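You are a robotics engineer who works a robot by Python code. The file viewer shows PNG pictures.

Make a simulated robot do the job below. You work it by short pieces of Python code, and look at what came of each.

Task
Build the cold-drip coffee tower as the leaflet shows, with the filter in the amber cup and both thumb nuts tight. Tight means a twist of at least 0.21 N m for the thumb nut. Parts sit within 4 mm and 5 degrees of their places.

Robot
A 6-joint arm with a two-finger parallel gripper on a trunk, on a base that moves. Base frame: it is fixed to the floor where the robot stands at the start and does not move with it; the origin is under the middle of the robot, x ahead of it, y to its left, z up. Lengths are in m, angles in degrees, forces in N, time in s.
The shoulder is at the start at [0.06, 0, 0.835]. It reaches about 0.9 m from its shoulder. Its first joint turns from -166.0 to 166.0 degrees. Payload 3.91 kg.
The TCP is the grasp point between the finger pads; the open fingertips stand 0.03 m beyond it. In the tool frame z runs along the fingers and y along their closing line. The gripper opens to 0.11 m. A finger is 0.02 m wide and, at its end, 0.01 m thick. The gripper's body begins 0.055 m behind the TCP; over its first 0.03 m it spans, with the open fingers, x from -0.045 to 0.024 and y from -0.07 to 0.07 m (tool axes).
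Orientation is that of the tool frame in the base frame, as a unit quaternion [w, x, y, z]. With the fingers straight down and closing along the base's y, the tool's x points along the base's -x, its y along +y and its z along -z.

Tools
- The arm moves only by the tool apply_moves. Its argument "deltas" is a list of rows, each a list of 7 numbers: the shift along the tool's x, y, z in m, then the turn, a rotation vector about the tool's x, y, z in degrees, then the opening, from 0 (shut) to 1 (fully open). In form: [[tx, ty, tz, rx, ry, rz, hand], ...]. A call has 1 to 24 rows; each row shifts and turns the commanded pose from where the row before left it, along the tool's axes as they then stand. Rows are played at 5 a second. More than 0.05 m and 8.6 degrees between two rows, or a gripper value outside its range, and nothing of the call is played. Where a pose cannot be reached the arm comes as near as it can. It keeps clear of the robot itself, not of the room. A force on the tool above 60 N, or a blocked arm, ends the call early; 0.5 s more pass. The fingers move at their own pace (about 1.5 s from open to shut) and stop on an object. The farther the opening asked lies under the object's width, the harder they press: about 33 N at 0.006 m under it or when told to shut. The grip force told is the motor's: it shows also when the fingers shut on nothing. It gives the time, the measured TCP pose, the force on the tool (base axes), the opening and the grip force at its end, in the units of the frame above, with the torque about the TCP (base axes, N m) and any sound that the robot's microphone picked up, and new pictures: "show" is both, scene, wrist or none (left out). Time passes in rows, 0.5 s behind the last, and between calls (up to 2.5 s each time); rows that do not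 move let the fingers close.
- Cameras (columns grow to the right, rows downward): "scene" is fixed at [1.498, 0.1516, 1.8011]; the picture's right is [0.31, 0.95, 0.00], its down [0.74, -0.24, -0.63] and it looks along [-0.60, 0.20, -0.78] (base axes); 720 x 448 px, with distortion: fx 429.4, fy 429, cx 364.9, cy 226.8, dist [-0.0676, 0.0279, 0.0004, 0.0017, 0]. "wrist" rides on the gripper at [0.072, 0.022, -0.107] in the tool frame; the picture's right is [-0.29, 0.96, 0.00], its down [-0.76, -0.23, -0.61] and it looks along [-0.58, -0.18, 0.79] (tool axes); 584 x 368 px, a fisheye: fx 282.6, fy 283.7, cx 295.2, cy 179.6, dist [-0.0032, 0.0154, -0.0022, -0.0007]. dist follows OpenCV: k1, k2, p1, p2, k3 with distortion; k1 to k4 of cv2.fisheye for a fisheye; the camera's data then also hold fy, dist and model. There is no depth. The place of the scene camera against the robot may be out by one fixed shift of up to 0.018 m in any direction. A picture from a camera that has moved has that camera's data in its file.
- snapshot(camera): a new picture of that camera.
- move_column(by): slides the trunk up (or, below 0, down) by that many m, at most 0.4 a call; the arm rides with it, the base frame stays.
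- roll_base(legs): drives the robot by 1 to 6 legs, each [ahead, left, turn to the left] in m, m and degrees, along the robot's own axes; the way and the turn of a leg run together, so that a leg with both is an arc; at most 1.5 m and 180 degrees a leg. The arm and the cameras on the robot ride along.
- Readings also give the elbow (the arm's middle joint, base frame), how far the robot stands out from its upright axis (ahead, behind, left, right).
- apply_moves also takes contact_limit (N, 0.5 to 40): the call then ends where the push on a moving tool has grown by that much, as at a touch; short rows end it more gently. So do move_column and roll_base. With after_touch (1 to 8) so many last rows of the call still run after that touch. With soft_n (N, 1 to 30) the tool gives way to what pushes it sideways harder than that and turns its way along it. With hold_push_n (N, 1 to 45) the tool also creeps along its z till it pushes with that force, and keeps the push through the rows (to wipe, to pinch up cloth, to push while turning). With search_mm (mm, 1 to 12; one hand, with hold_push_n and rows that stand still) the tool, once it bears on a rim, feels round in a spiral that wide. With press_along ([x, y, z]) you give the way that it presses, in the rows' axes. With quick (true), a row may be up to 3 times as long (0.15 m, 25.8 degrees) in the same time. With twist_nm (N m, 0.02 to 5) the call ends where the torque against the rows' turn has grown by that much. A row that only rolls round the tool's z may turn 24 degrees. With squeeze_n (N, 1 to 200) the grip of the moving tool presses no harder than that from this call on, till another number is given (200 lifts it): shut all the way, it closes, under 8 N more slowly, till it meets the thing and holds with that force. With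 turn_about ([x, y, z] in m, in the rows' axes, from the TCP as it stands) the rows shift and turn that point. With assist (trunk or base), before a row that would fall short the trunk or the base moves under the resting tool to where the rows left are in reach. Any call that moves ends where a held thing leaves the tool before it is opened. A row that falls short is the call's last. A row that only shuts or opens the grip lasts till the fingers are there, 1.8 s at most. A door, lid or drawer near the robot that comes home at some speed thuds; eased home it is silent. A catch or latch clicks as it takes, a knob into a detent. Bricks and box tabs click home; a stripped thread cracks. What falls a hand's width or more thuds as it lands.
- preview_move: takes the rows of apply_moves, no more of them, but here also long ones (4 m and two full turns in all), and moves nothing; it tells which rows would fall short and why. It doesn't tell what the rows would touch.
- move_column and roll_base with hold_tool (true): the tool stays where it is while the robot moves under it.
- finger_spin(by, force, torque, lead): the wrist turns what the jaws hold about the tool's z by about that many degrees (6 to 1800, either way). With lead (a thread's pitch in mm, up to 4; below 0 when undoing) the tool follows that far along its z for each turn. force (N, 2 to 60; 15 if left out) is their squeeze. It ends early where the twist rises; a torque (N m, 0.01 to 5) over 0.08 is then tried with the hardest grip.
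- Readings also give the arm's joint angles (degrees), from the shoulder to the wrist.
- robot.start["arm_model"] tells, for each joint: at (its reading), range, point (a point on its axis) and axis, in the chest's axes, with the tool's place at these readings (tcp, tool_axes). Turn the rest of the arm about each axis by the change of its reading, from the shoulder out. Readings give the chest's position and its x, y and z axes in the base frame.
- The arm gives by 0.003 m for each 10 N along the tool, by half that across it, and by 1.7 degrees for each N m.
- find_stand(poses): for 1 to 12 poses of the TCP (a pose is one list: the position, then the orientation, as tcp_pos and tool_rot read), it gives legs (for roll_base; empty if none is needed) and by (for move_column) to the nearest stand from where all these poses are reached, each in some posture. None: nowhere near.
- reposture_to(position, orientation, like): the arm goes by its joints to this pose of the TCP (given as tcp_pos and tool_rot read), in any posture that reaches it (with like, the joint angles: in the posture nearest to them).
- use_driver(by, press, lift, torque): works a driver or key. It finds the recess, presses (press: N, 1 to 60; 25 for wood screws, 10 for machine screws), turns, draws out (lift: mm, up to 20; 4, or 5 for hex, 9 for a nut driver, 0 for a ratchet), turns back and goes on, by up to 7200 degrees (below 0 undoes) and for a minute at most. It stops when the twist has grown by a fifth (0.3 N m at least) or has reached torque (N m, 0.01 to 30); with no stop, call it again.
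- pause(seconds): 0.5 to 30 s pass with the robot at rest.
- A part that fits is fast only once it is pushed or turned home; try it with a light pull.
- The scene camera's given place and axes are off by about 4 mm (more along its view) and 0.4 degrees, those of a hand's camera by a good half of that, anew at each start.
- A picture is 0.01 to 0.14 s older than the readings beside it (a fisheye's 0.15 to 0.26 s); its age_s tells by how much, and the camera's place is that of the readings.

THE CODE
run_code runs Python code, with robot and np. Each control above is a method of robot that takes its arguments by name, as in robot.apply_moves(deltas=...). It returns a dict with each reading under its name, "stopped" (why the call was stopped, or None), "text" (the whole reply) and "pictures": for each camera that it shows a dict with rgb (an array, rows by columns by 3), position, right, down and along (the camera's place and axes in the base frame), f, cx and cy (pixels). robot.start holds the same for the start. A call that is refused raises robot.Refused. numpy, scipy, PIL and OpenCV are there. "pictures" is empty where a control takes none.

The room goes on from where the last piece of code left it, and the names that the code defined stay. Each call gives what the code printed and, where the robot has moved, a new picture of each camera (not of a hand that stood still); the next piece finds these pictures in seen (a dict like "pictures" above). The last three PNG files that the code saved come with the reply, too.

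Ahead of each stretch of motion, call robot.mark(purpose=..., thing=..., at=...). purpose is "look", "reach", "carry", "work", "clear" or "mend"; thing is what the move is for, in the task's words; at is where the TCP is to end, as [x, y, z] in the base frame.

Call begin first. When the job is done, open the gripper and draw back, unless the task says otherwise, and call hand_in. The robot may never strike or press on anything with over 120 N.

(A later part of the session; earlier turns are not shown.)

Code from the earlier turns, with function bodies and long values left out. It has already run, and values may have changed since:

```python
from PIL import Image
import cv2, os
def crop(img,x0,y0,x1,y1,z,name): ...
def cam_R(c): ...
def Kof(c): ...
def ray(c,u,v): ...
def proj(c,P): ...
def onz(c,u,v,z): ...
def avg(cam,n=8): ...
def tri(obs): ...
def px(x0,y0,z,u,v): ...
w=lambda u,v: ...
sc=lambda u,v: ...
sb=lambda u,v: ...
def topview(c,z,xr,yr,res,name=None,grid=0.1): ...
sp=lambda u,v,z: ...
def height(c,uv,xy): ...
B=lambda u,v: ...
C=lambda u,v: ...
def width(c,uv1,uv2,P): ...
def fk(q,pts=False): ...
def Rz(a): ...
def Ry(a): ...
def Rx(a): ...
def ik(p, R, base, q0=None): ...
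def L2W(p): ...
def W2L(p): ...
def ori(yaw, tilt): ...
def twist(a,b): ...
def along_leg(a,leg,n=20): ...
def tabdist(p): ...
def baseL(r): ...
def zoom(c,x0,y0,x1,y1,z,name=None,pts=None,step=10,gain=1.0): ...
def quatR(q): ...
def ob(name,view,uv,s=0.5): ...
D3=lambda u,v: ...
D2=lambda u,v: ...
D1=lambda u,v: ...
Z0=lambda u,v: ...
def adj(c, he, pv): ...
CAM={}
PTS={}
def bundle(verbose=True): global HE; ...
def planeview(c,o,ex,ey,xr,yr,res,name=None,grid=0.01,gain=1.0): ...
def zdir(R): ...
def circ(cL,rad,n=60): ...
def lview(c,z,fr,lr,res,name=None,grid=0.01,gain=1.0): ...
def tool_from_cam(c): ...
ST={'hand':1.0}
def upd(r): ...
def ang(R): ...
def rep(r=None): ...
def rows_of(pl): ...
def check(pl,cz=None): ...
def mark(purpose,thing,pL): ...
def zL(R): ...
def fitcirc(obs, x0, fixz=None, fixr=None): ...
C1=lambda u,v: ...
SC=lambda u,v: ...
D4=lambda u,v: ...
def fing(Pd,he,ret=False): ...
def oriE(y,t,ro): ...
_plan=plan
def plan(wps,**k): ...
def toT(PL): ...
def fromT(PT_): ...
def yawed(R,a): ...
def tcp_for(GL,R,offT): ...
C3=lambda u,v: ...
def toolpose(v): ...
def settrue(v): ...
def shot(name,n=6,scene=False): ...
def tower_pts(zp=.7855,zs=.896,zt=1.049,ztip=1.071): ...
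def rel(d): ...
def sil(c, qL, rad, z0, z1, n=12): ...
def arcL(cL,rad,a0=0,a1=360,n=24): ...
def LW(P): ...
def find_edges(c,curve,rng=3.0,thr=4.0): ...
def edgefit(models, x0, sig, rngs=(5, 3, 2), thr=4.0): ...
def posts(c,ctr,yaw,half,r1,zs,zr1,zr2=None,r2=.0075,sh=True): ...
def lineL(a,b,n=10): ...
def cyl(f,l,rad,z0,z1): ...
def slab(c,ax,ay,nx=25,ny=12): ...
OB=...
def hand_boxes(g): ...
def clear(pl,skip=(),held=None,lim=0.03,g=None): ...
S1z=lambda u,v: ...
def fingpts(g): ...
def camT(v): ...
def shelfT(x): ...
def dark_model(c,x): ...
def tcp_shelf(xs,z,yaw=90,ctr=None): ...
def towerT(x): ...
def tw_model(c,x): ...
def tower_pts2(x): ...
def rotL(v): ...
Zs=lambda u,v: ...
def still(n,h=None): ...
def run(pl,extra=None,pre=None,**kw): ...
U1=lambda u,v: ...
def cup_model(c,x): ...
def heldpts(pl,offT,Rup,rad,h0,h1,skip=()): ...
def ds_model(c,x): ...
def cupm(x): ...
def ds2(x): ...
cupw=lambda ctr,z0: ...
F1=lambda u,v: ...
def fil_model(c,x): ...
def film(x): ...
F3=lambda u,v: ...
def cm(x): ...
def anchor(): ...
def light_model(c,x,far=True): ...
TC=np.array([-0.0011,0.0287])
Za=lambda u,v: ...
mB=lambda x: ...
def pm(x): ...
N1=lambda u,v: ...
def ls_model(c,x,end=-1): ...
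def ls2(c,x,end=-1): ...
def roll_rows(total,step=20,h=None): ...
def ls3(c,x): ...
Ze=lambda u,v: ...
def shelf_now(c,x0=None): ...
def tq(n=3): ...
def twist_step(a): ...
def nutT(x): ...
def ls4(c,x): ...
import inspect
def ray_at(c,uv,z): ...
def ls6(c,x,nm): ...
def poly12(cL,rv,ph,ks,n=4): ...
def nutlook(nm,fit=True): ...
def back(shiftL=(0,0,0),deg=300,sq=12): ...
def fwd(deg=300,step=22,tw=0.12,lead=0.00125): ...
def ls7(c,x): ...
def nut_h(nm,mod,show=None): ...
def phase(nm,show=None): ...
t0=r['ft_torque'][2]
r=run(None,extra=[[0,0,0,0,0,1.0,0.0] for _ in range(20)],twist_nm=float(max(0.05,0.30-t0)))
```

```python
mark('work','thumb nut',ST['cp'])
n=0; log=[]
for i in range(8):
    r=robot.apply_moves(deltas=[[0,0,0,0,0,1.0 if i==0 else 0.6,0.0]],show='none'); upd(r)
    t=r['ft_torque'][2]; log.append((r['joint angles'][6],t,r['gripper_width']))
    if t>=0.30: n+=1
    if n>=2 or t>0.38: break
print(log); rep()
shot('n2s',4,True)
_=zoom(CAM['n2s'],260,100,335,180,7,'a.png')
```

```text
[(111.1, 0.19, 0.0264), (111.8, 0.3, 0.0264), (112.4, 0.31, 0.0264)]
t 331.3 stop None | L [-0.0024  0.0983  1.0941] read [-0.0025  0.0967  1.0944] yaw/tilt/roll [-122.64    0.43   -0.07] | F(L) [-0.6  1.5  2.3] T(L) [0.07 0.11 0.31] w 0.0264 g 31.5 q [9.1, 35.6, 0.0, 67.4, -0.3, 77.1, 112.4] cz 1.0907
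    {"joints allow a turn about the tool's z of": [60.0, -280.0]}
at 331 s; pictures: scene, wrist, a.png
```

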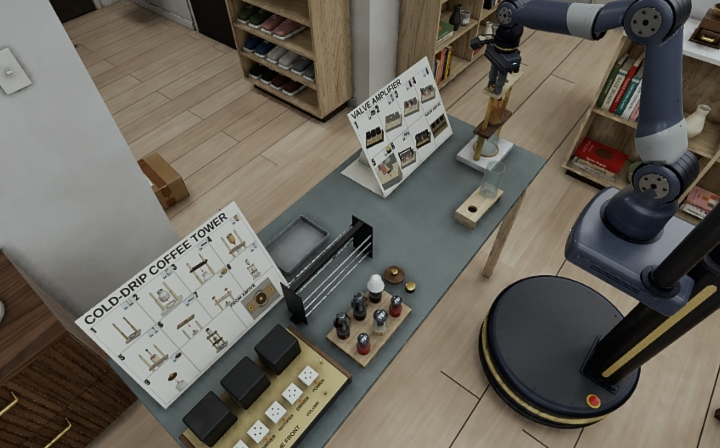

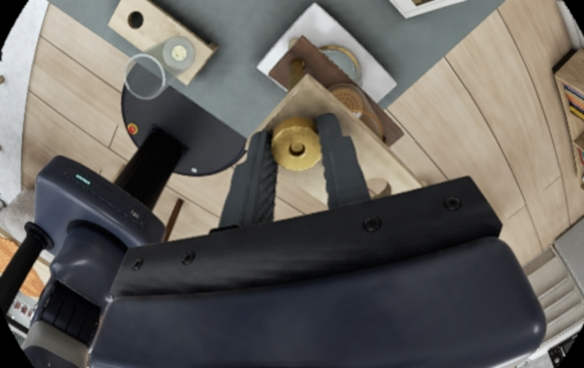

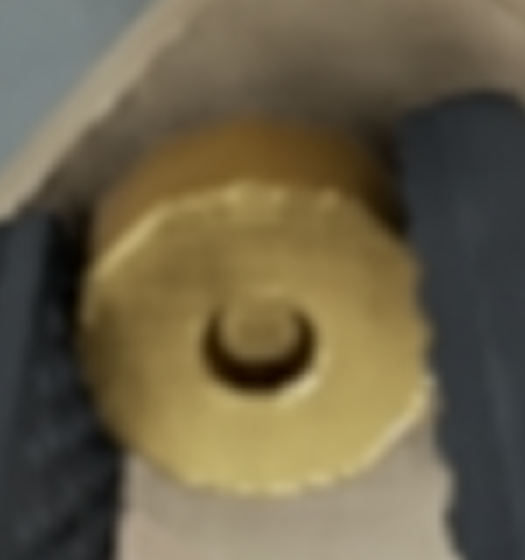

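```python
import os
print(list(CAM.keys())); print([f for f in os.listdir('.') if f.endswith('png')]); print({k:np.round(v,4) if not isinstance(v,dict) else v for k,v in PTS.items()} if isinstance(PTS,dict) else PTS)
print({k:(np.round(v.min(0),3),np.round(v.max(0),3)) for k,v in OB.items()})
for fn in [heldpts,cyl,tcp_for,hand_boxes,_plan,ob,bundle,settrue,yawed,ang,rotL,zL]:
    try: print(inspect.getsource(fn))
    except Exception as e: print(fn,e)
```

```text
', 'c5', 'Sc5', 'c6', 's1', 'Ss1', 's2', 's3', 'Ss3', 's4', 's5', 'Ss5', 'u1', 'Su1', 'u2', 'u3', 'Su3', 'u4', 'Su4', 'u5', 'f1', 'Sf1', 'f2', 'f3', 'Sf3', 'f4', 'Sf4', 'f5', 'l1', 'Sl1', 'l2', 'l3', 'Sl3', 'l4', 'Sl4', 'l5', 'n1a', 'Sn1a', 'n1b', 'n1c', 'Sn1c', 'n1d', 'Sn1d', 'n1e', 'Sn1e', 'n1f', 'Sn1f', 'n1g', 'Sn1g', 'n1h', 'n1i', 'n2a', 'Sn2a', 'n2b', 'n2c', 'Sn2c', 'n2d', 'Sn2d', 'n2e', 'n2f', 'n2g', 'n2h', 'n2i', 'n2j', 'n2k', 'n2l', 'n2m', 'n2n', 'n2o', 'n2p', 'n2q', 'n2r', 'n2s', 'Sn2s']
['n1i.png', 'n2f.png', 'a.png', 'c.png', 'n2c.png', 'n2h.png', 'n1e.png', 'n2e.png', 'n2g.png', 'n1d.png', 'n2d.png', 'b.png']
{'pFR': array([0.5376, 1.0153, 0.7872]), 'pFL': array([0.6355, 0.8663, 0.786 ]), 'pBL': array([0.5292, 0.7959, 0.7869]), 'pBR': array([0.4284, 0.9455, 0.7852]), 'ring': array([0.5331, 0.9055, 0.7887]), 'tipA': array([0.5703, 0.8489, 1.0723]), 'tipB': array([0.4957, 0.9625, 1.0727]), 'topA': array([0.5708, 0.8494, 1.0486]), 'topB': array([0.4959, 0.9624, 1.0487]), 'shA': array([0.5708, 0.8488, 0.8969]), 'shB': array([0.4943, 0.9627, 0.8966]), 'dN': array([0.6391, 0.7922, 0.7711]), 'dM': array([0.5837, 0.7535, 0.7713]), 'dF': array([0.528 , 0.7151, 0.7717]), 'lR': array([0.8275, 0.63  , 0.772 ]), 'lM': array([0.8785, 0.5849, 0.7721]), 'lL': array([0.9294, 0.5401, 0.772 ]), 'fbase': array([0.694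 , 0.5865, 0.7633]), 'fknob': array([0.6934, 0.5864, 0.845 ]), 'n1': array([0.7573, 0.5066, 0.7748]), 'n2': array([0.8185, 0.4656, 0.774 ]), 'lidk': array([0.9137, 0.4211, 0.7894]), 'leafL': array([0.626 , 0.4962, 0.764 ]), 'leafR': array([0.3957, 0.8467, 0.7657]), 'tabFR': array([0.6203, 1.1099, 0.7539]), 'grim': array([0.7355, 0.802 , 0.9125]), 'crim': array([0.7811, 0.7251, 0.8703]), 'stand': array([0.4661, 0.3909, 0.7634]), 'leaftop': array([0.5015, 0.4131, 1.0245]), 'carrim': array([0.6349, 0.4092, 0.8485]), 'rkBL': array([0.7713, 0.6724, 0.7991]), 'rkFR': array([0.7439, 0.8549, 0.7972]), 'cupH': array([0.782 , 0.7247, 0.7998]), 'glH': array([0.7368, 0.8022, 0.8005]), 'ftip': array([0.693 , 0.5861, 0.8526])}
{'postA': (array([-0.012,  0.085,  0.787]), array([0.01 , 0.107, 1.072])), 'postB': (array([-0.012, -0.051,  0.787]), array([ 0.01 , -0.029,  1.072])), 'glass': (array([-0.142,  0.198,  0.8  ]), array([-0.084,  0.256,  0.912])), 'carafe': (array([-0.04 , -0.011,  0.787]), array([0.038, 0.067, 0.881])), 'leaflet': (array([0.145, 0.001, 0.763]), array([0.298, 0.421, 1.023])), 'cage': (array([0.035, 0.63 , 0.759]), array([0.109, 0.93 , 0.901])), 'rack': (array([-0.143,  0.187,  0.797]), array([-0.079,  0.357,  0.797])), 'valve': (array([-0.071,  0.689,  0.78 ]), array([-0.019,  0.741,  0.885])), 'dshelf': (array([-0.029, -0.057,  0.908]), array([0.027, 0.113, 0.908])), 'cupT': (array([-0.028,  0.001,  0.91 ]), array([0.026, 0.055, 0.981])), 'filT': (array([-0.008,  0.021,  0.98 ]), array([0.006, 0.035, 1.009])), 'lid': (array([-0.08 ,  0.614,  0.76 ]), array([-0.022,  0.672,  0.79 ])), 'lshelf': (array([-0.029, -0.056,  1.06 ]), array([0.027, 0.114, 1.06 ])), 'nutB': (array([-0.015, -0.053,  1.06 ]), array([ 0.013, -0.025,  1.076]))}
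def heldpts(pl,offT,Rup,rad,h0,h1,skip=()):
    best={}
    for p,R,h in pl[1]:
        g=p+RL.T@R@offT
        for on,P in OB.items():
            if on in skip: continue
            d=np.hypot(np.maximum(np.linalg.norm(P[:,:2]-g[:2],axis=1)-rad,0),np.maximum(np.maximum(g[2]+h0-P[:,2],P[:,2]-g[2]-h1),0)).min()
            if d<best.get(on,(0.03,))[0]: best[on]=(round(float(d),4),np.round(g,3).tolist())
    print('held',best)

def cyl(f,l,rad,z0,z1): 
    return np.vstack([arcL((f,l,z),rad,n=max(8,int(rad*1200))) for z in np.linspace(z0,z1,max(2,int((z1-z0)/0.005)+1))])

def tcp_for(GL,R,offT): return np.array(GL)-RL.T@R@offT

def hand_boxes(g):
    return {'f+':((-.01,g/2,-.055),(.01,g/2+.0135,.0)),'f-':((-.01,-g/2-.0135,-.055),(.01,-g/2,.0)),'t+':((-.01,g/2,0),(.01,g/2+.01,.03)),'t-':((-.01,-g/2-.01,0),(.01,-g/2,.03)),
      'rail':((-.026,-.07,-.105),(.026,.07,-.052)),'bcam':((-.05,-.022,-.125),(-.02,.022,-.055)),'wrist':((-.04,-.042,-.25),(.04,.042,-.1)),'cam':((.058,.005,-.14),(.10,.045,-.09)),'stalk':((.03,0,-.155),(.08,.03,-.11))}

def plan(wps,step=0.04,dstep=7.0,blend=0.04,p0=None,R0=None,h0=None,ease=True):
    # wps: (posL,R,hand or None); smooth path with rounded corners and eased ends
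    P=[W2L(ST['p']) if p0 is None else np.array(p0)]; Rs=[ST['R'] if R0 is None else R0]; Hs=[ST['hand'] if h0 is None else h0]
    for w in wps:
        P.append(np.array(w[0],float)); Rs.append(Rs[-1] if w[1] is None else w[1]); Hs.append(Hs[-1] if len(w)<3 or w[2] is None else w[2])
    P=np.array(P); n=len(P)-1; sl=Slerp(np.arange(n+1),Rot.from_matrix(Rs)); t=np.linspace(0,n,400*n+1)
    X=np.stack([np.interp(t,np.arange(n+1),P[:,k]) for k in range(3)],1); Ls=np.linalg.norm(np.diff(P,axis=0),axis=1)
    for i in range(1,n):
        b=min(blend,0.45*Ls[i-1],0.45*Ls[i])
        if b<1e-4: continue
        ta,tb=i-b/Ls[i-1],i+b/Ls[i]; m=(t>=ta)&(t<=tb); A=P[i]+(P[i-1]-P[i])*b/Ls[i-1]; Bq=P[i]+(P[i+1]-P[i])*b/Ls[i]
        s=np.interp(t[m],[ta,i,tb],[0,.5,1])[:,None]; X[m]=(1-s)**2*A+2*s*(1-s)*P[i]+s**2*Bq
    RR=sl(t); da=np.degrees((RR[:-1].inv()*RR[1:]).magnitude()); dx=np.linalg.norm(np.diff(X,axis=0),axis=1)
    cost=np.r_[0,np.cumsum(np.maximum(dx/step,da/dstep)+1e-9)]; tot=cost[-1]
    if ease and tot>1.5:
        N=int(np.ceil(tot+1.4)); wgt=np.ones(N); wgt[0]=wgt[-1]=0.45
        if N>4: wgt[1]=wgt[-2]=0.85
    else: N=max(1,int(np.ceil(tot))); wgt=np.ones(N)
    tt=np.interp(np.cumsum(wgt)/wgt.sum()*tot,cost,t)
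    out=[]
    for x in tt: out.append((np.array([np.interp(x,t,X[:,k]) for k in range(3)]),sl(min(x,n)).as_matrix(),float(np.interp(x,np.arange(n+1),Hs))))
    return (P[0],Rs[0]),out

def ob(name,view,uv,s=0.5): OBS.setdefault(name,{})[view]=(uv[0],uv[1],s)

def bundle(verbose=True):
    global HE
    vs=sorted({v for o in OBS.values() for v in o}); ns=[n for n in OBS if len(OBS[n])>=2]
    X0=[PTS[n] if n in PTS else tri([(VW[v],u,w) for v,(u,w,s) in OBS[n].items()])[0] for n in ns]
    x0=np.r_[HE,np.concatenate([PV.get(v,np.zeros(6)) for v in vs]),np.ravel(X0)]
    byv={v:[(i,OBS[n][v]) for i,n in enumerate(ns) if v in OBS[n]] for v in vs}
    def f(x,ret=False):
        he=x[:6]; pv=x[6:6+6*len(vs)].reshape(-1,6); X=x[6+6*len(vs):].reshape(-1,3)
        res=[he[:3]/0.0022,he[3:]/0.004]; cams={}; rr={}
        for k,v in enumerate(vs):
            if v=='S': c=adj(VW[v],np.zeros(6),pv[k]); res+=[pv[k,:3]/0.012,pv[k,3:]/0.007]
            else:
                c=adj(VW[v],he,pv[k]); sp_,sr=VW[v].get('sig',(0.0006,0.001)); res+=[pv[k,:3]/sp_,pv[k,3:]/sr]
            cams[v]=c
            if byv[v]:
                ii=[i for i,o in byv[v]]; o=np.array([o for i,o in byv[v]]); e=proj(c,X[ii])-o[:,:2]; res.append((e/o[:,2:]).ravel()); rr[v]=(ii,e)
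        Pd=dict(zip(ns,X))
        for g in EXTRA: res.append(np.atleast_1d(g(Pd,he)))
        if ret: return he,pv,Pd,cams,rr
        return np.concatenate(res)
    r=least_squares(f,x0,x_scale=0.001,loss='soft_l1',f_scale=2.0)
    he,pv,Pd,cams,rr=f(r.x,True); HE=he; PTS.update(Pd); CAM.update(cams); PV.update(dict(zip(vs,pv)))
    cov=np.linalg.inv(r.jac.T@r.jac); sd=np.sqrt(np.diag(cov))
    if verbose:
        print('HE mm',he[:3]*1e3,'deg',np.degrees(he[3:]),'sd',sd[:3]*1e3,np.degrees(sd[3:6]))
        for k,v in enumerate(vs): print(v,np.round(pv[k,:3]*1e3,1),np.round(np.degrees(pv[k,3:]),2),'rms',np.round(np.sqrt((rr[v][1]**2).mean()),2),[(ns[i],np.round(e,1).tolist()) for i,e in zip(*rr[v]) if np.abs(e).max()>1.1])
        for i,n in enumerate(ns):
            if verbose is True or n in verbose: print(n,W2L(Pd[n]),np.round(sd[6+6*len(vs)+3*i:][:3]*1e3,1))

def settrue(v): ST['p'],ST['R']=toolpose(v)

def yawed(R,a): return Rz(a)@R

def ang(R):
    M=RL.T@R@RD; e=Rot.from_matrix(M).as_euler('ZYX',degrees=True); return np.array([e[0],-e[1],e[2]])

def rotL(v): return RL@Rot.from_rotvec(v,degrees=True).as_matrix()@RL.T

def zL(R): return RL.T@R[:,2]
at 331 s; pictures: none, as the robot has not moved
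```

```python
ks=list(CAM.keys()); print(ks[:30])
def vis(P,names):
    out=[]
    for k in names:
        c=CAM[k]
        if 'rgb' not in c or c['rgb'].shape[1]!=584: continue
        d=P-c['position']; 
        if d@c['along']<0.05: continue
        u,v=proj(c,P[None])[0]
        if 20<u<564 and 10<v<200+ (584-u)*0.15-20: out.append((k,round(float(np.linalg.norm(d)),3),int(u),int(v),int(np.degrees(np.arcsin(-d[2]/np.linalg.norm(d))))))
    return sorted(out,key=lambda t:t[1])
print('glass',vis(L2W([-0.1135,0.2278,0.85]),ks)[:20])
print('lid',vis(L2W([-0.0505,0.6432,0.775]),ks)[:14])
S=seen['scene']; print([k for k in CAM if k.startswith('S')][:5])
acc=np.mean([CAM[k]['f32'] for k in CAM if k.startswith('Sn')],0); c=dict(CAM['Sn2s']); c['f32']=acc
_=zoom(c,75,200,290,410,6,'a.png')
```

```text
['0', 'S', 'd1', 'd2', 'd3', 'd4', 'c1', 'Sc1', 'c2', 'Sc2', 'c3', 'Sc3', 'c4', 'Sc4', 'c5', 'Sc5', 'c6', 's1', 'Ss1', 's2', 's3', 'Ss3', 's4', 's5', 'Ss5', 'u1', 'Su1', 'u2', 'u3', 'Su3']
glass [('u2', 0.19, 165, 176, 22), ('u1', 0.248, 198, 125, 32), ('n2p', 0.394, 164, 45, 63), ('n2q', 0.395, 164, 45, 63), ('n2r', 0.398, 165, 58, 62), ('n2s', 0.399, 166, 60, 62), ('n2k', 0.424, 216, 141, 56), ('n2n', 0.424, 216, 142, 56), ('n2i', 0.426, 217, 141, 56), ('n2m', 0.431, 329, 163, 55), ('n2o', 0.431, 328, 162, 55), ('n2j', 0.432, 328, 163, 55), ('n2l', 0.432, 328, 164, 55), ('n2h', 0.434, 320, 164, 55), ('n2g', 0.439, 320, 162, 55), ('n2f', 0.44, 320, 161, 55), ('n2d', 0.441, 320, 162, 55), ('n2e', 0.441, 321, 159, 56), ('s4', 0.443, 390, 164, 51), ('s3', 0.466, 383, 155, 53)]
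lid [('n2b', 0.176, 475, 144, 44), ('n2a', 0.212, 454, 97, 53), ('n1a', 0.234, 533, 49, 44), ('d4', 0.678, 460, 55, 56), ('n2n', 0.711, 50, 128, 36), ('n2k', 0.712, 51, 128, 37), ('n2i', 0.713, 51, 129, 37), ('d3', 0.815, 430, 40, 62), ('n1f', 0.823, 23, 140, 31), ('n1g', 0.825, 22, 138, 31), ('n1e', 0.836, 47, 175, 31), ('d1', 1.166, 462, 196, 38)]
['S', 'Sc1', 'Sc2', 'Sc3', 'Sc4']
at 331 s; pictures: a.png
```

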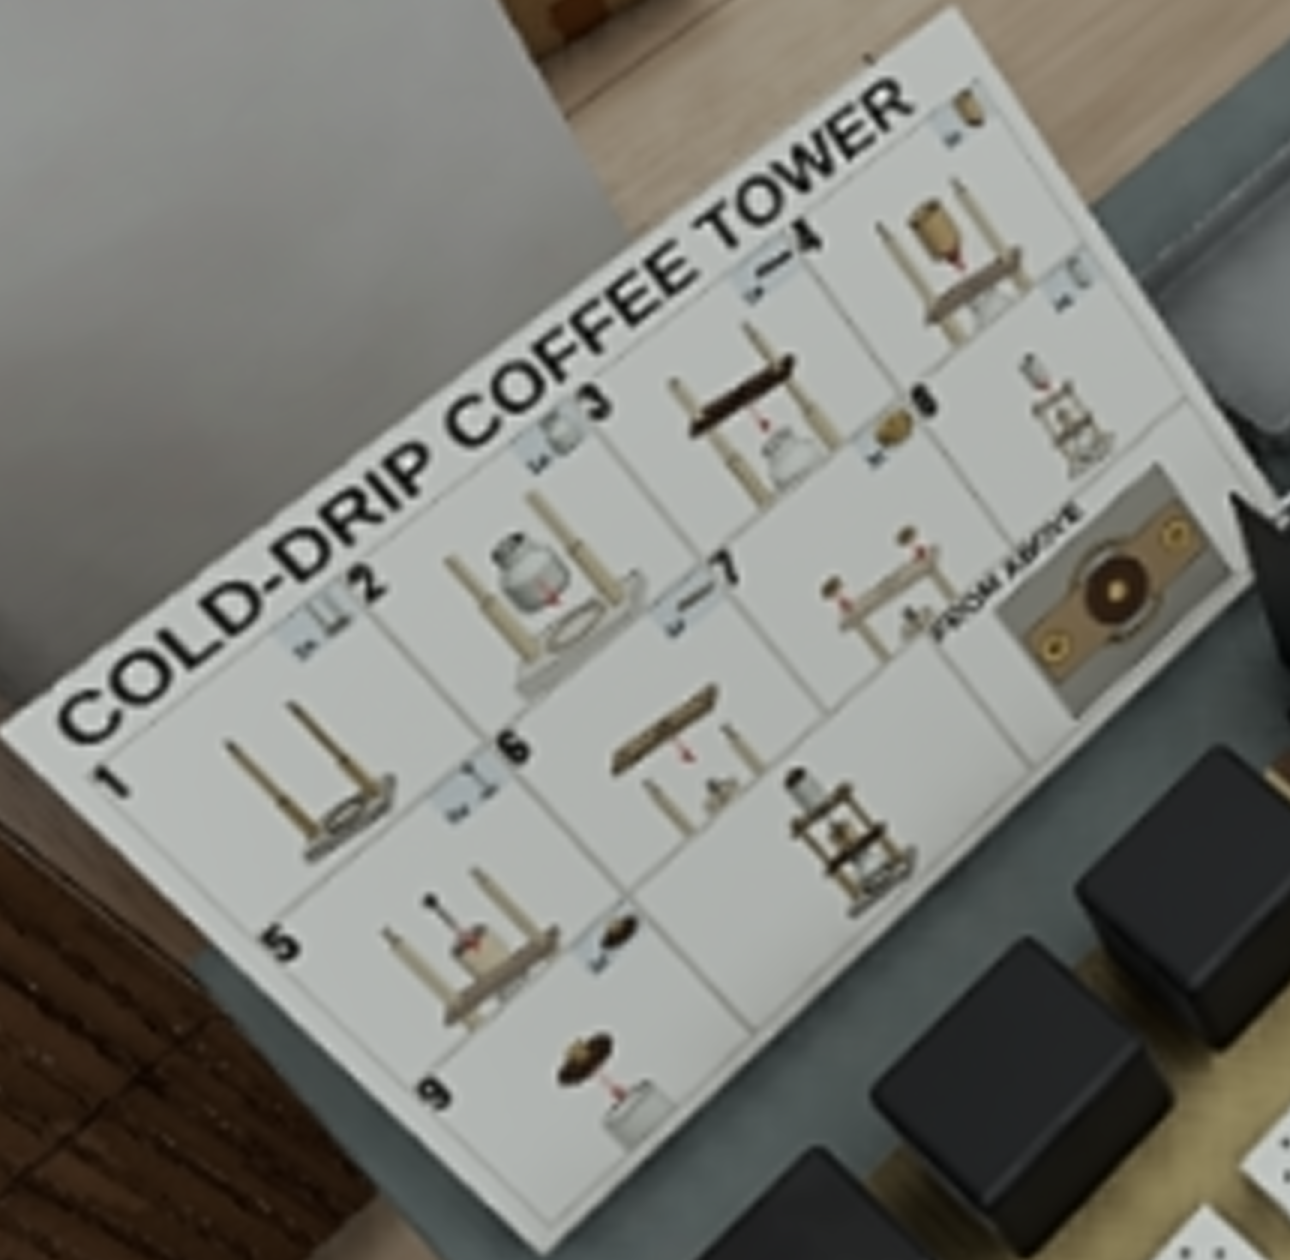

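```python
def gmod(x,names): 
    return [(CAM[k],arcL((x[0],x[1],x[2]),x[3],n=36)) for k in names]
ims=[]
for k in ['u1','u2','n2q','n2s']:
    c=CAM[k]; u,v=proj(c,L2W([-0.1135,0.2278,0.86])[None])[0]; s=110 if k[0]=='u' else 50
    pts=[(LW(arcL((-0.1135,0.2278,0.912),.0285,n=36)),(255,0,0)),(LW(arcL((-0.1135,0.2278,0.80),.0285,n=36)),(0,255,0))]
    ims.append(zoom(c,int(u)-s,int(v)-s,int(u)+s,int(v)+s,330/s,None,pts)[:660,:660])
Image.fromarray(np.vstack([np.hstack(ims[:2]),np.hstack(ims[2:])])).save('a.png')
for k in ['u1','u2','u3','u4','u5']: print(k,np.round(W2L(CAM[k]['position']),3))
ims=[np.clip(CAM[k]['f32'],0,255).astype(np.uint8) for k in ['u2','u3','u4','u5']]
Image.fromarray(np.vstack([np.hstack(ims[:2]),np.hstack(ims[2:])])).save('b.png')
```

```text
u1 [-0.274  0.361  0.985]
u2 [-0.233  0.356  0.923]
u3 [-0.133  0.05   1.07 ]
u4 [-0.129  0.048  1.034]
u5 [-0.132  0.048  1.033]
at 331 s; pictures: a.png, b.png
```

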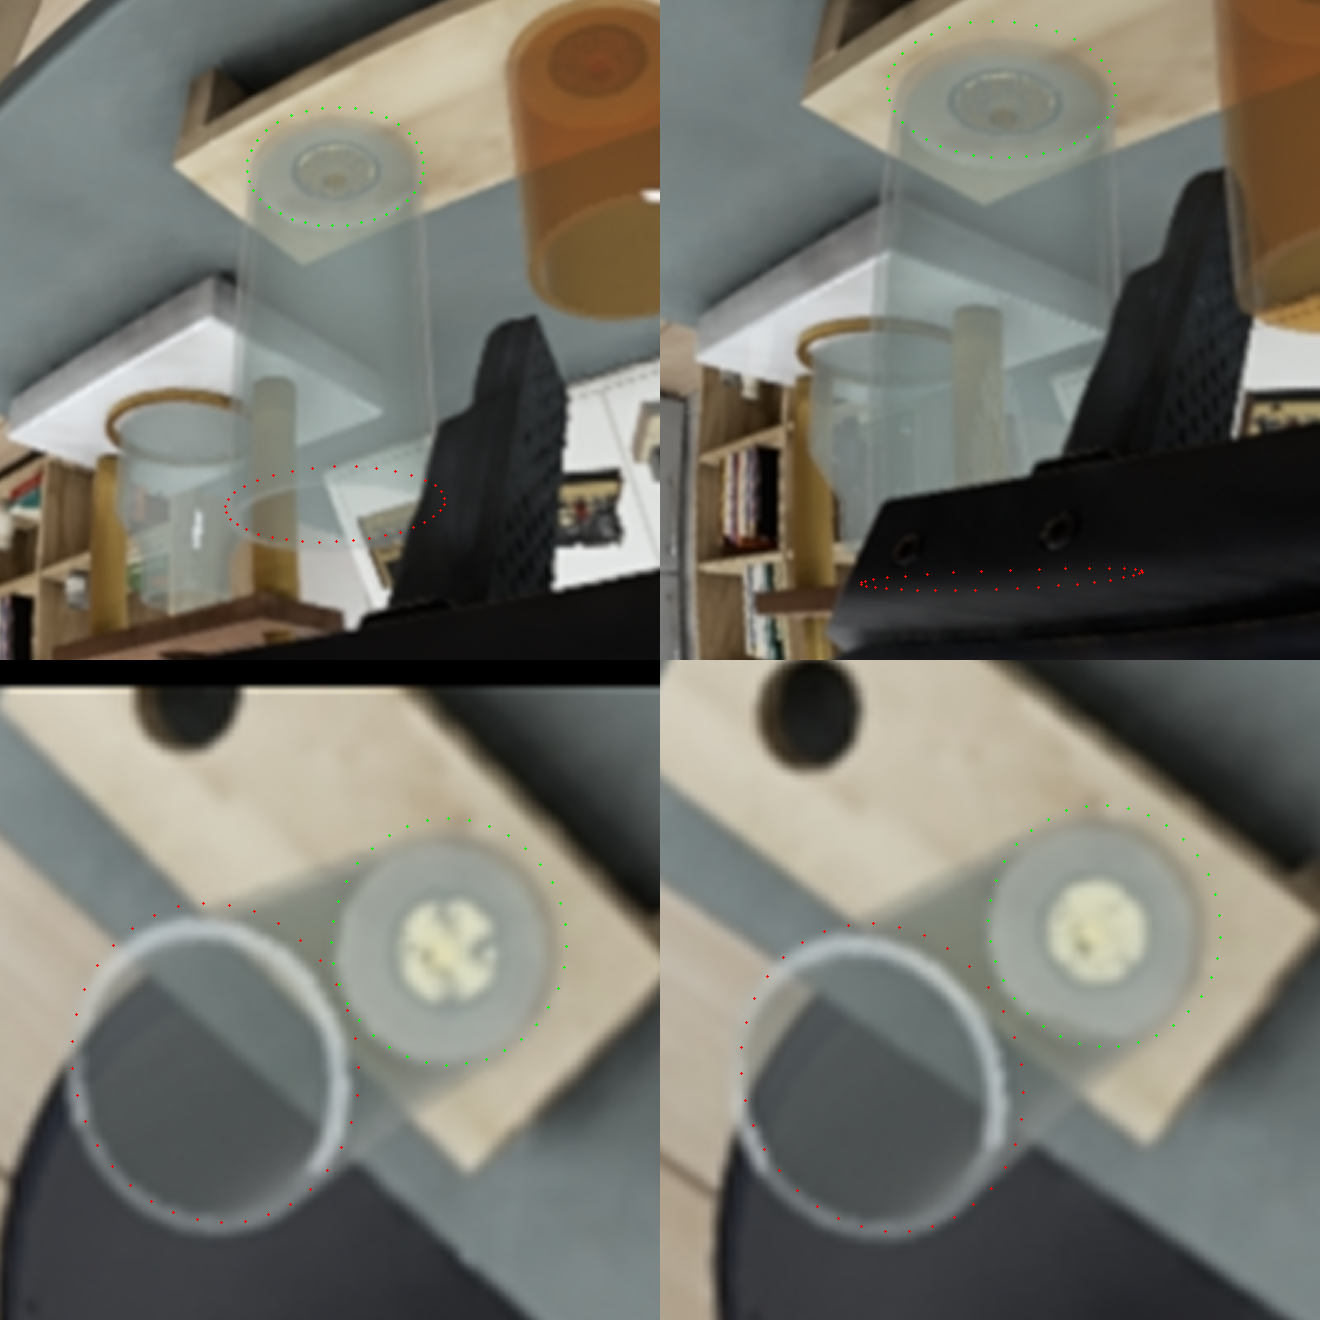

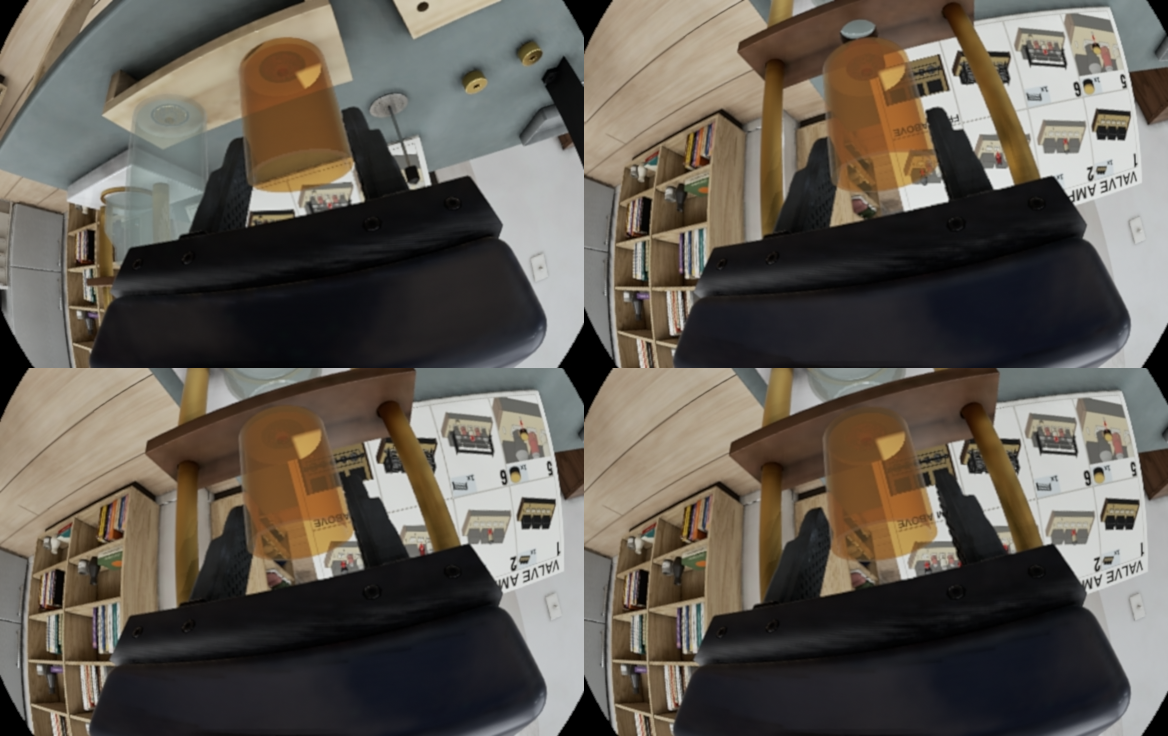

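```python
obs=[]
def rimpts(k,x0,rg=3):
    c=CAM[k]; cv=arcL(x0[:3],x0[3],n=40); g=c['f32'].mean(2); uv=proj(c,LW(cv)); cen=uv.mean(0); out=[]
    for p in uv:
        n=(p-cen)/np.linalg.norm(p-cen); s=np.arange(-rg,rg+.01,0.1); q=p[None]+s[:,None]*n
        v=cv2.remap(g.astype(np.float32),q[None,:,0].astype(np.float32),q[None,:,1].astype(np.float32),cv2.INTER_CUBIC)[0]
        i=np.argmax(v)
        if 8<i<len(s)-9 and v[i]-max(v[:i].min(),v[i:].min())>18: out.append(tuple(q[i]))
    return out
x0=np.array([-0.1148,0.228,0.912,0.0262])
obs=[(CAM[k],rimpts(k,x0)) for k in ['n2q','n2r','n2s']]; print([len(o[1]) for o in obs])
print(fitcirc(obs,x0,fixz=0.912))
GL=np.array([-0.1148,0.228]); 
OB['nutA']=cyl(-0.0015,0.097,.014,1.06,1.076)
Rg=ori(-55,0)
p0=W2L(ST['p'])
pl=plan([(p0+[0,0,0.05],ori(-118,0),0.5),([-0.095,0.205,1.135],ori(-78,0),0.7),([GL[0],GL[1],0.985],Rg,0.73)],p0=p0,R0=ST['R'],h0=0.38,blend=0.05,dstep=7.5)
Q=check(pl); clear(pl,skip=('nutA','postA'),lim=0.06)
pl2=plan([([GL[0],GL[1],0.90],Rg,0.0),([GL[0],GL[1],1.13],Rg,0),([-0.08,0.16,1.25],Rg,0),([TC[0],TC[1],1.23],Rg,0),([TC[0],TC[1],1.16],Rg,0)],p0=[GL[0],GL[1],0.985],R0=Rg)
ST_q=ST['r']['joint angles']; Q=check(((p0,ST['R']),pl[1]+pl2[1]))
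```

```text
[36, 30, 32]
(array([-0.1166,  0.2284,  0.912 ,  0.0264]), np.float64(0.52))
rows 12 max step [2. 3. 5. 0. 6. 6. 0.] min [-7. 20. 63. -0. 51. 60.  0.] max [  9.  35. 100.  -0.  84. 111.   0.]
{'glass': (0.0442, 't+', [-0.115, 0.228, 0.985]), 'lshelf': (0.0092, 't+', [-0.002, 0.098, 1.1])}
rows 29 max step [4. 5. 7. 0. 7. 6. 0.] min [-7. 16. 46. -0. 43. 37.  0.] max [ 16.  37. 102.  -0.  99. 111.   0.]
at 331 s; pictures: none, as the robot has not moved
```

```python
GL=np.array([-0.1158,0.228])
mark('clear','thumb nut',[-0.002,0.097,1.14])
r=robot.apply_moves(deltas=[[0,0,0,0,0,0,0.38]],show='none'); upd(r); ST['hand']=0.38
rep()
ST['cp']=W2L(np.array(r['tcp_pos']))*0.5+W2L(ST['p'])*0.5; ST['cR']=ST['R'].copy()
p0=ST['cp'].copy()
mark('reach','water glass',[GL[0],GL[1],0.985])
pl=plan([(p0+[0,0,0.05],ori(-118,0),0.5),([-0.095,0.205,1.135],ori(-78,0),0.7),([GL[0],GL[1],0.985],Rg,0.73)],h0=0.38,blend=0.05,dstep=7.5)
r=run(pl,extra=still(2))
shot('g1',6,True)
c=CAM['g1']
_=zoom(c,200,0,420,200,5,'a.png',[(LW(arcL((GL[0],GL[1],0.912),.0275,n=36)),(255,0,0)),(LW(arcL((GL[0],GL[1],0.80),.0275,n=36)),(0,255,0))])
```

```text
t 331.9 stop None | L [-0.0034  0.0985  1.0939] read [-0.003   0.0967  1.0943] yaw/tilt/roll [-123.2     0.38   -0.12] | F(L) [-0.4 -0.3  0.5] T(L) [0.02 0.02 0.  ] w 0.0412 g 0.0 q [9.0, 35.5, 0.0, 67.5, -0.4, 77.1, 113.0] cz 1.0907
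    {'mean force': [0.44, -0.06, 0.83], "joints allow a turn about the tool's z of": [60.0, -280.0]}
t 335.5 stop None | L [-0.114   0.2258  0.9842] read [-0.1133  0.2259  0.9832] yaw/tilt/roll [-55.24   0.35   0.16] | F(L) [-0.2  0.2  0.3] T(L) [-0.03 -0.01  0.01] w 0.0801 g 0.1 q [-6.8, 28.4, 0.0, 100.9, -0.2, 50.3, 60.8] cz 1.0907
    {'mean force': [-0.08, 0.0, -0.07], "joints allow a turn about the tool's z of": [110.0, -230.0]}
   meas-cmd mm [ 1.8 -2.2 -0.8] deg(L) [-0.19 -0.33 -0.24]
at 336 s; pictures: scene, wrist, a.png
```

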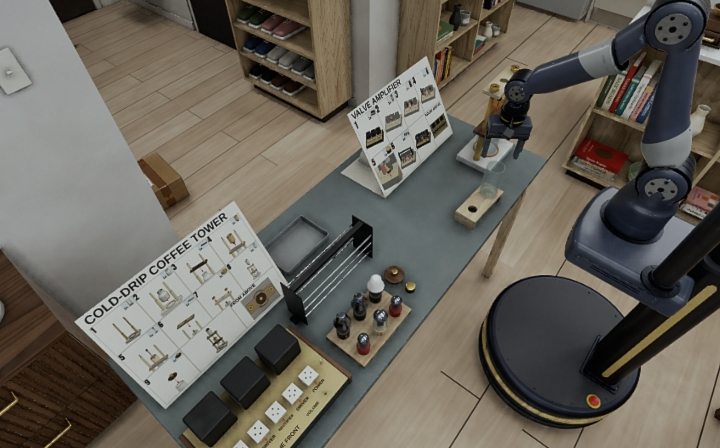

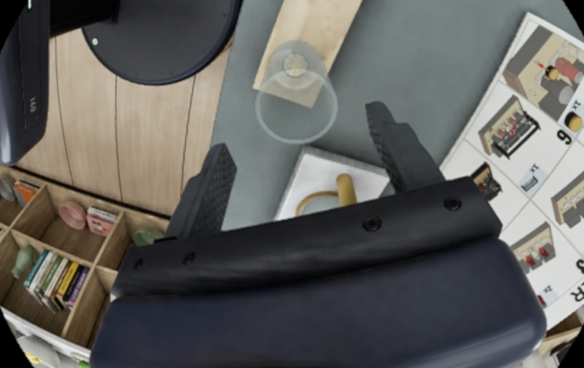

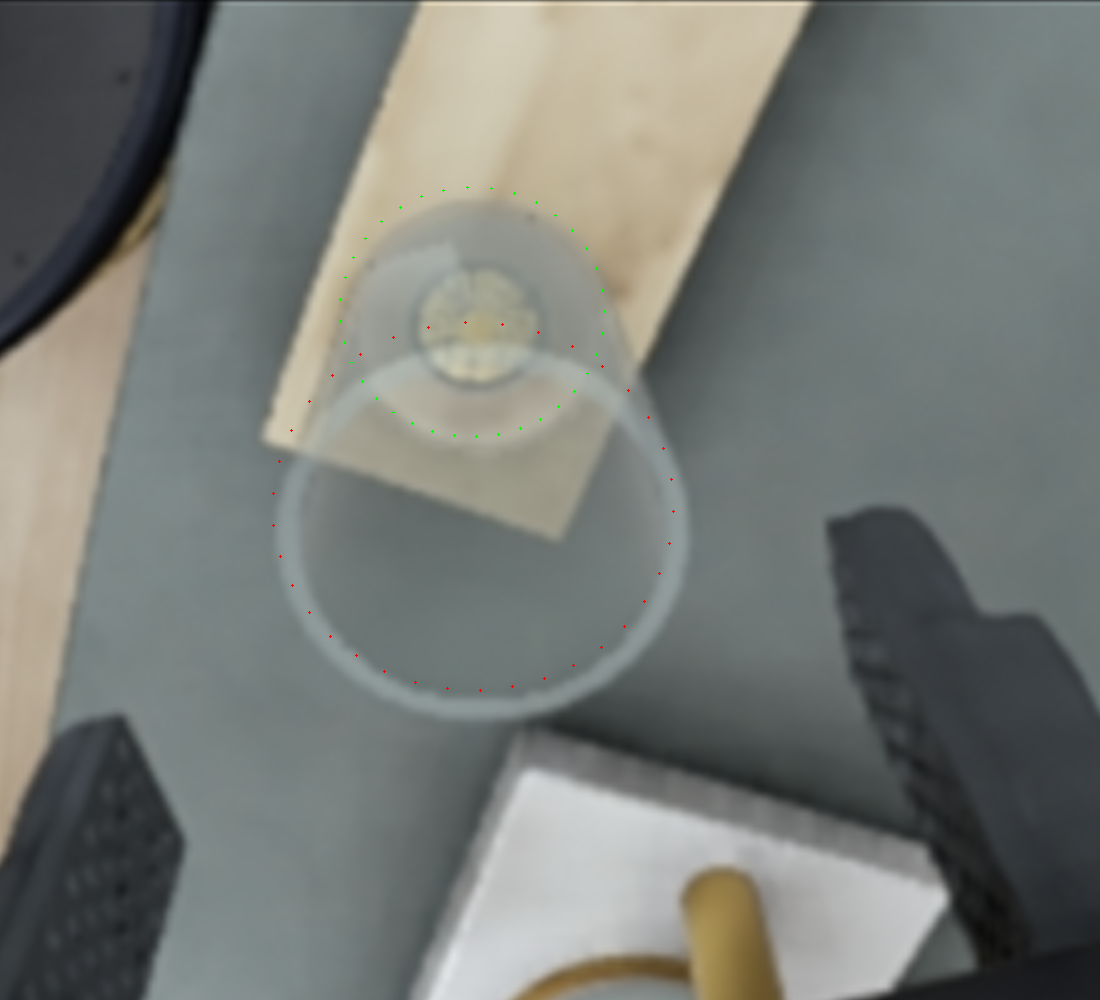

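```python
x0=np.array([-0.1148,0.2252,0.912,0.0268])
o1=rimpts('g1',x0,4); 
def rimpts2(k,x0,rg=4,thr=6):
    c=CAM[k]; cv=arcL(x0[:3],x0[3],n=60); g=c['f32'].mean(2); uv=proj(c,LW(cv)); cen=uv.mean(0); out=[]
    for p in uv:
        n=(p-cen)/np.linalg.norm(p-cen); s=np.arange(-rg,rg+.01,0.1); q=p[None]+s[:,None]*n
        v=cv2.remap(g.astype(np.float32),q[None,:,0].astype(np.float32),q[None,:,1].astype(np.float32),cv2.INTER_CUBIC)[0]
        d=np.gradient(cv2.GaussianBlur(v[None],(0,0),2)[0]); i=np.argmin(d)
        if 3<i<len(s)-4 and -d[i]*10>thr: out.append(tuple(q[i]))
    return out
x0=np.array([-0.1148,0.2252,0.912,0.0282])
oo=rimpts2('g1',x0,2.5); print(len(o1),len(oo))
for z in (0.908,0.912,0.916): print(z,fitcirc([(CAM['g1'],oo)],x0,fixz=z))
obs2=[(CAM[k],rimpts2(k,[-0.1166,0.2284,0.912,0.028],1.5)) for k in ['n2q','n2s']]
print(fitcirc(obs2,x0,fixz=0.912))
print('joint',fitcirc(obs2+[(CAM['g1'],oo)],x0))
# brass disc at the foot
c=CAM['g1']
xb,info=edgefit(lambda x:[(c,arcL((x[0],x[1],0.801),x[2],n=30))],[-0.1148,0.2258,0.0125],[.003,.003,.002],rngs=(2.5,1.5,1)); print('disc',xb,info)
xf,info=edgefit(lambda x:[(c,arcL((x[0],x[1],0.799),x[2],60,200,20))],[xb[0],xb[1],0.0275],[.002,.002,.001],rngs=(2.5,1.5,1),thr=2); print('foot',xf,info)
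xr,_=fitcirc([(CAM['g1'],oo)],x0,fixz=0.912)
_=zoom(c,240,20,360,160,8,'a.png',[(LW(arcL(xr[:3],xr[3],n=60)),(255,0,0)),(LW(arcL((xb[0],xb[1],0.801),xb[2],n=36)),(0,255,0)),(LW(arcL((xb[0],xb[1],0.799),xr[3],n=36)),(0,0,255))])
```

```text
17 59
0.908 (array([-0.1128,  0.223 ,  0.908 ,  0.0291]), np.float64(0.26))
0.912 (array([-0.1134,  0.2247,  0.912 ,  0.0285]), np.float64(0.26))
0.916 (array([-0.114 ,  0.2263,  0.916 ,  0.0278]), np.float64(0.26))
(array([-0.1166,  0.2283,  0.912 ,  0.0282]), np.float64(0.55))
joint (array([-0.1139,  0.2268,  0.9169,  0.0277]), np.float64(0.49))
disc [-0.114   0.2262  0.0119] {'n': 30, 'med': 0.08, 'out': 0}
foot [-0.1132  0.2234  0.0297] {'n': 19, 'med': 0.16, 'out': 0}
at 336 s; pictures: a.png
```

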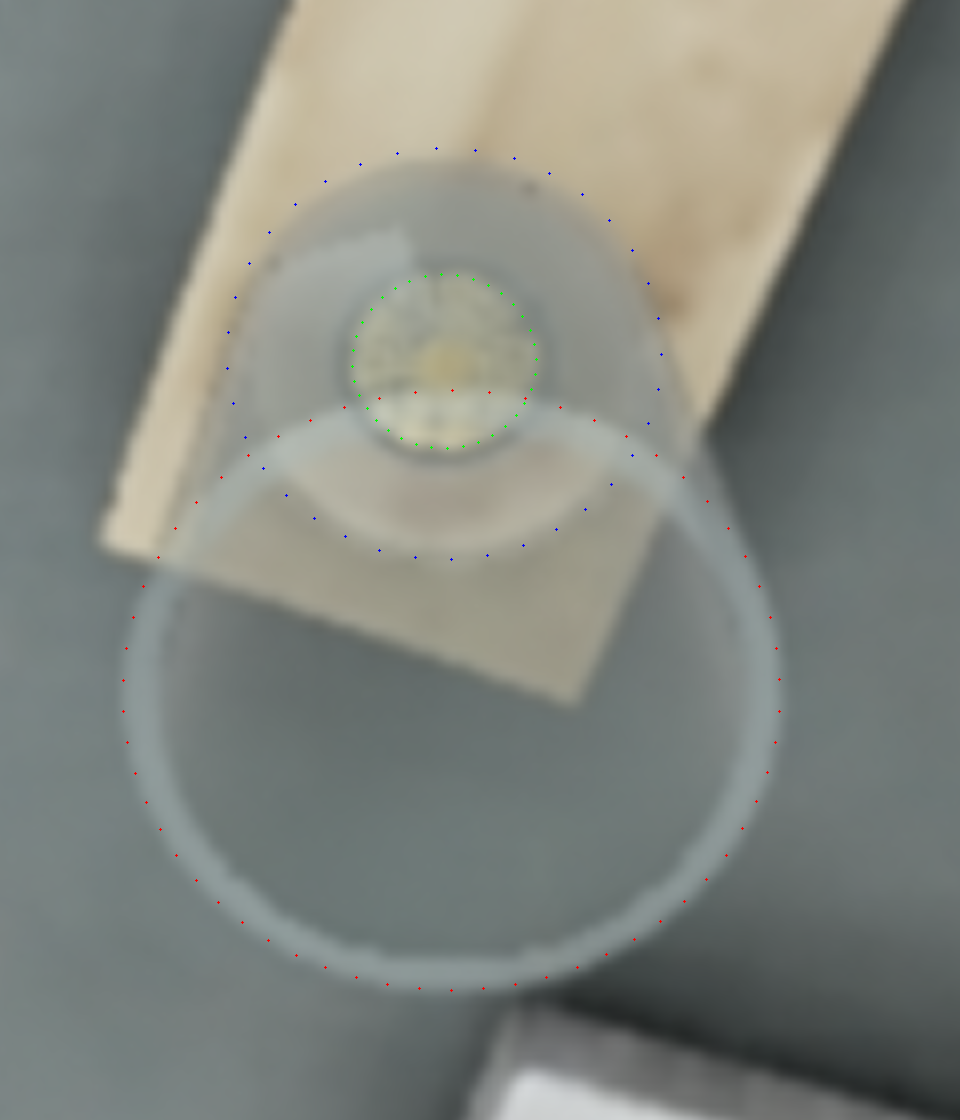

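```python
GL=np.array([-0.1140,0.2262]); ST['cR']=ST['R'].copy(); anchor()
mark('reach','water glass',[GL[0],GL[1],0.903])
pl=plan([([GL[0],GL[1],0.903],Rg,0.64)],step=0.025)
r=run(pl,extra=still(1,0.0)+still(2),squeeze_n=22)
shot('g2',6,False)
c=CAM['g2']
_=zoom(c,200,40,420,230,5,'a.png',[(LW(arcL((GL[0],GL[1],0.9155),.0278,n=36)),(255,0,0)),(LW(arcL((GL[0],GL[1],0.801),.012,n=36)),(0,255,0))])
```

```text
t 338.4 stop None | L [-0.1141  0.2271  0.9027] read [-0.1131  0.2263  0.903 ] yaw/tilt/roll [-55.    -0.26  -0.11] | F(L) [ 0.5 -0.8  0.1] T(L) [-0.01 -0.02  0.02] w 0.0559 g 20.1 q [-6.6, 39.2, 0.0, 102.8, 0.4, 38.0, 60.0] cz 1.0907
    {'mean force': [0.17, 0.13, -0.26], "joints allow a turn about the tool's z of": [110.0, -230.0]}
   meas-cmd mm [-0.1  0.9 -0.3] deg(L) [0.15 0.24 0.  ]
at 338 s; pictures: scene, wrist, a.png
```

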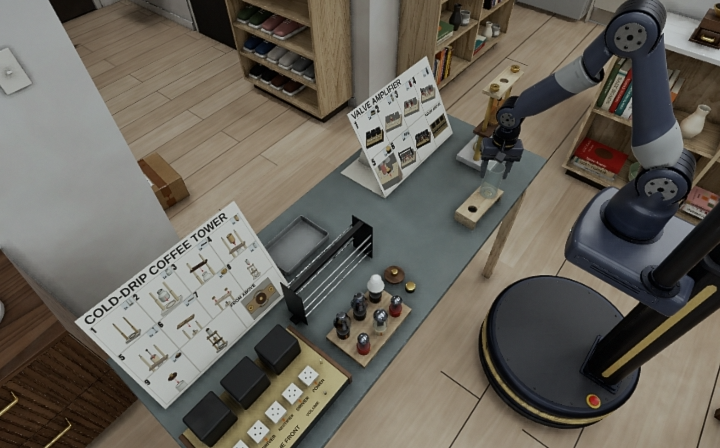

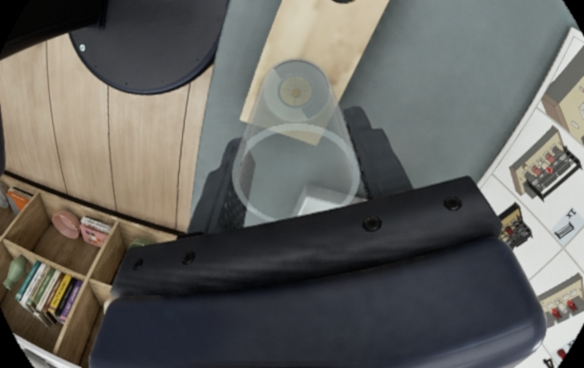

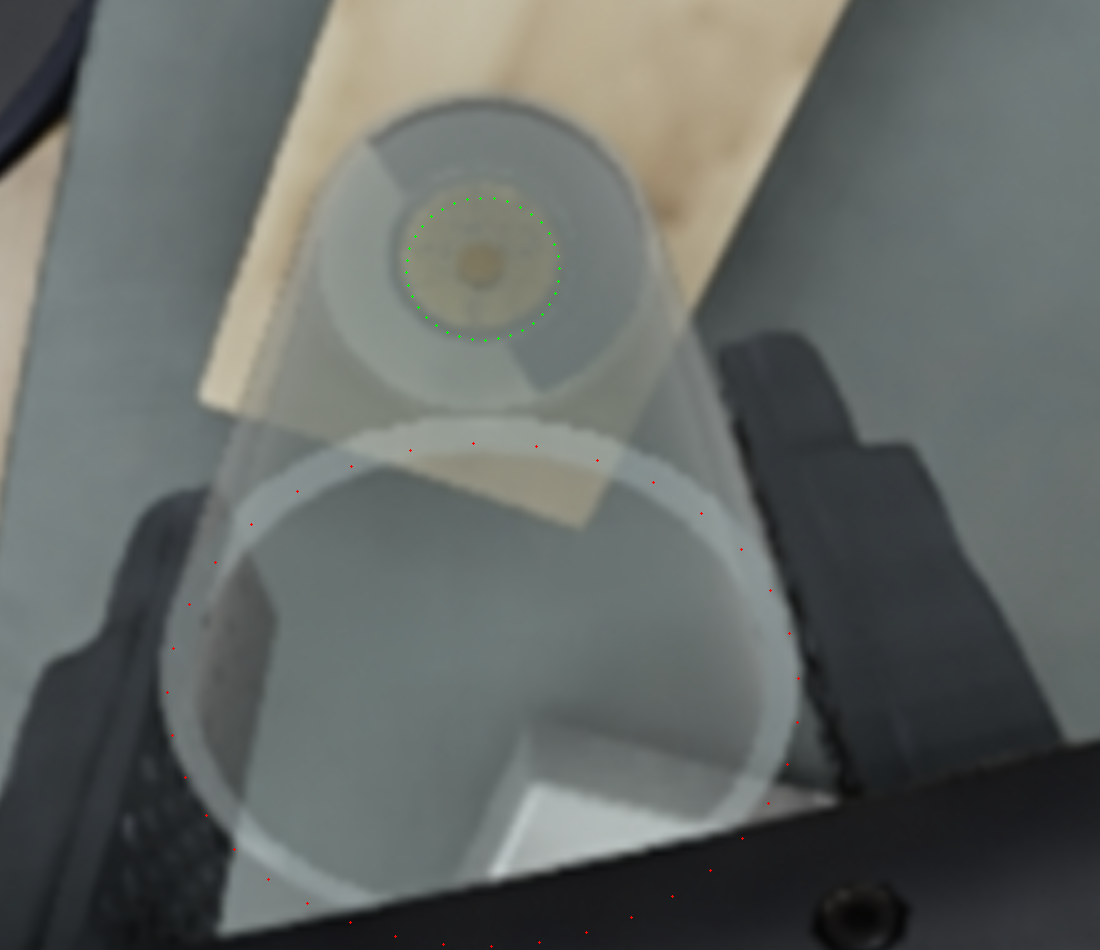

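```python
def glassT(nm,show=None,x0=(0.001,0,-0.011,0.001,0,0.104)):
    ct=camT(nm)
    def m(x): return [(ct,arcL(x[:3],.028,-100,95,40)),(ct,arcL(x[:3],.025,-95,95,30)),(ct,arcL(x[3:6],.028,-50,80,24))]
    # rim first, by outer and inner edge
    best=None
    for dz in (-0.0135,-0.011,-0.009):
      for dx in (0,0.002):
        x,info=edgefit(lambda x:m(np.r_[x,x0[3:]])[:2],[dx,0,dz],[.004,.002,.004],rngs=(2.5,2,1.5),thr=3)
        sc=info['n']-3*info['out']
        if best is None or sc>best[0]: best=(sc,x,info)
    xr=best[1]; print('rim',np.round(xr,4),best[2])
    xf,info=edgefit(lambda x:m(np.r_[xr,x])[2:],[xr[0],xr[1],xr[2]+0.114],[.002,.001,.003],rngs=(3,2,1.5),thr=2); print('foot',np.round(xf,4),info)
    if show: zoom(ct,220,45,380,225,6,show,[(LW(cv),(255,0,0)) for _,cv in m(np.r_[xr,xf])]+[(LW(arcL(xf,.012)),(0,255,0)),(LW(arcL(xf,.0134)),(0,0,255))])
    return xr,xf
xr,xf=glassT('g2','a.png')
print(fromT(xr),fromT(xf))
del OB['glass']
zT=1.0612+xf[2]; print('TCP z seated',zT)
pl=plan([([GL[0],GL[1],0.975],Rg,0),([GL[0]+0.005,GL[1]-0.01,1.15],Rg,0),([-0.07,0.14,zT+0.085],Rg,0),([TC[0],TC[1]+0.002,zT+0.075],Rg,0),([TC[0],TC[1]+0.002,zT+0.05],Rg,0)],step=0.035,blend=0.06)
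check(pl); clear(pl,g=0.056,lim=0.06); heldpts(pl,xf,None,0.028,0,0.115); heldpts(pl,xf,None,0.012,-0.036,0,skip=('rack',))
```

```text
rim [ 0.0011 -0.0003 -0.0121] {'n': 68, 'med': 0.13, 'out': 6}
foot [-0.0003 -0.0015  0.0998] {'n': 24, 'med': 0.17, 'out': 2}
[-0.1148  0.2278  0.9148] [-0.1155  0.2263  0.8029]
TCP z seated 1.1609712273233648
rows 17 max step [3. 4. 6. 0. 6. 3. 0.] min [-7. 17. 43. -0. 40. 37.  0.] max [ 16.  37. 102.  -0. 101.  60.   0.]
{}
held {'rack': (0.0211, [-0.115, 0.225, 0.818])}
held {'lshelf': (0.0147, [-0.002, 0.03, 1.111])}
at 338 s; pictures: a.png
```

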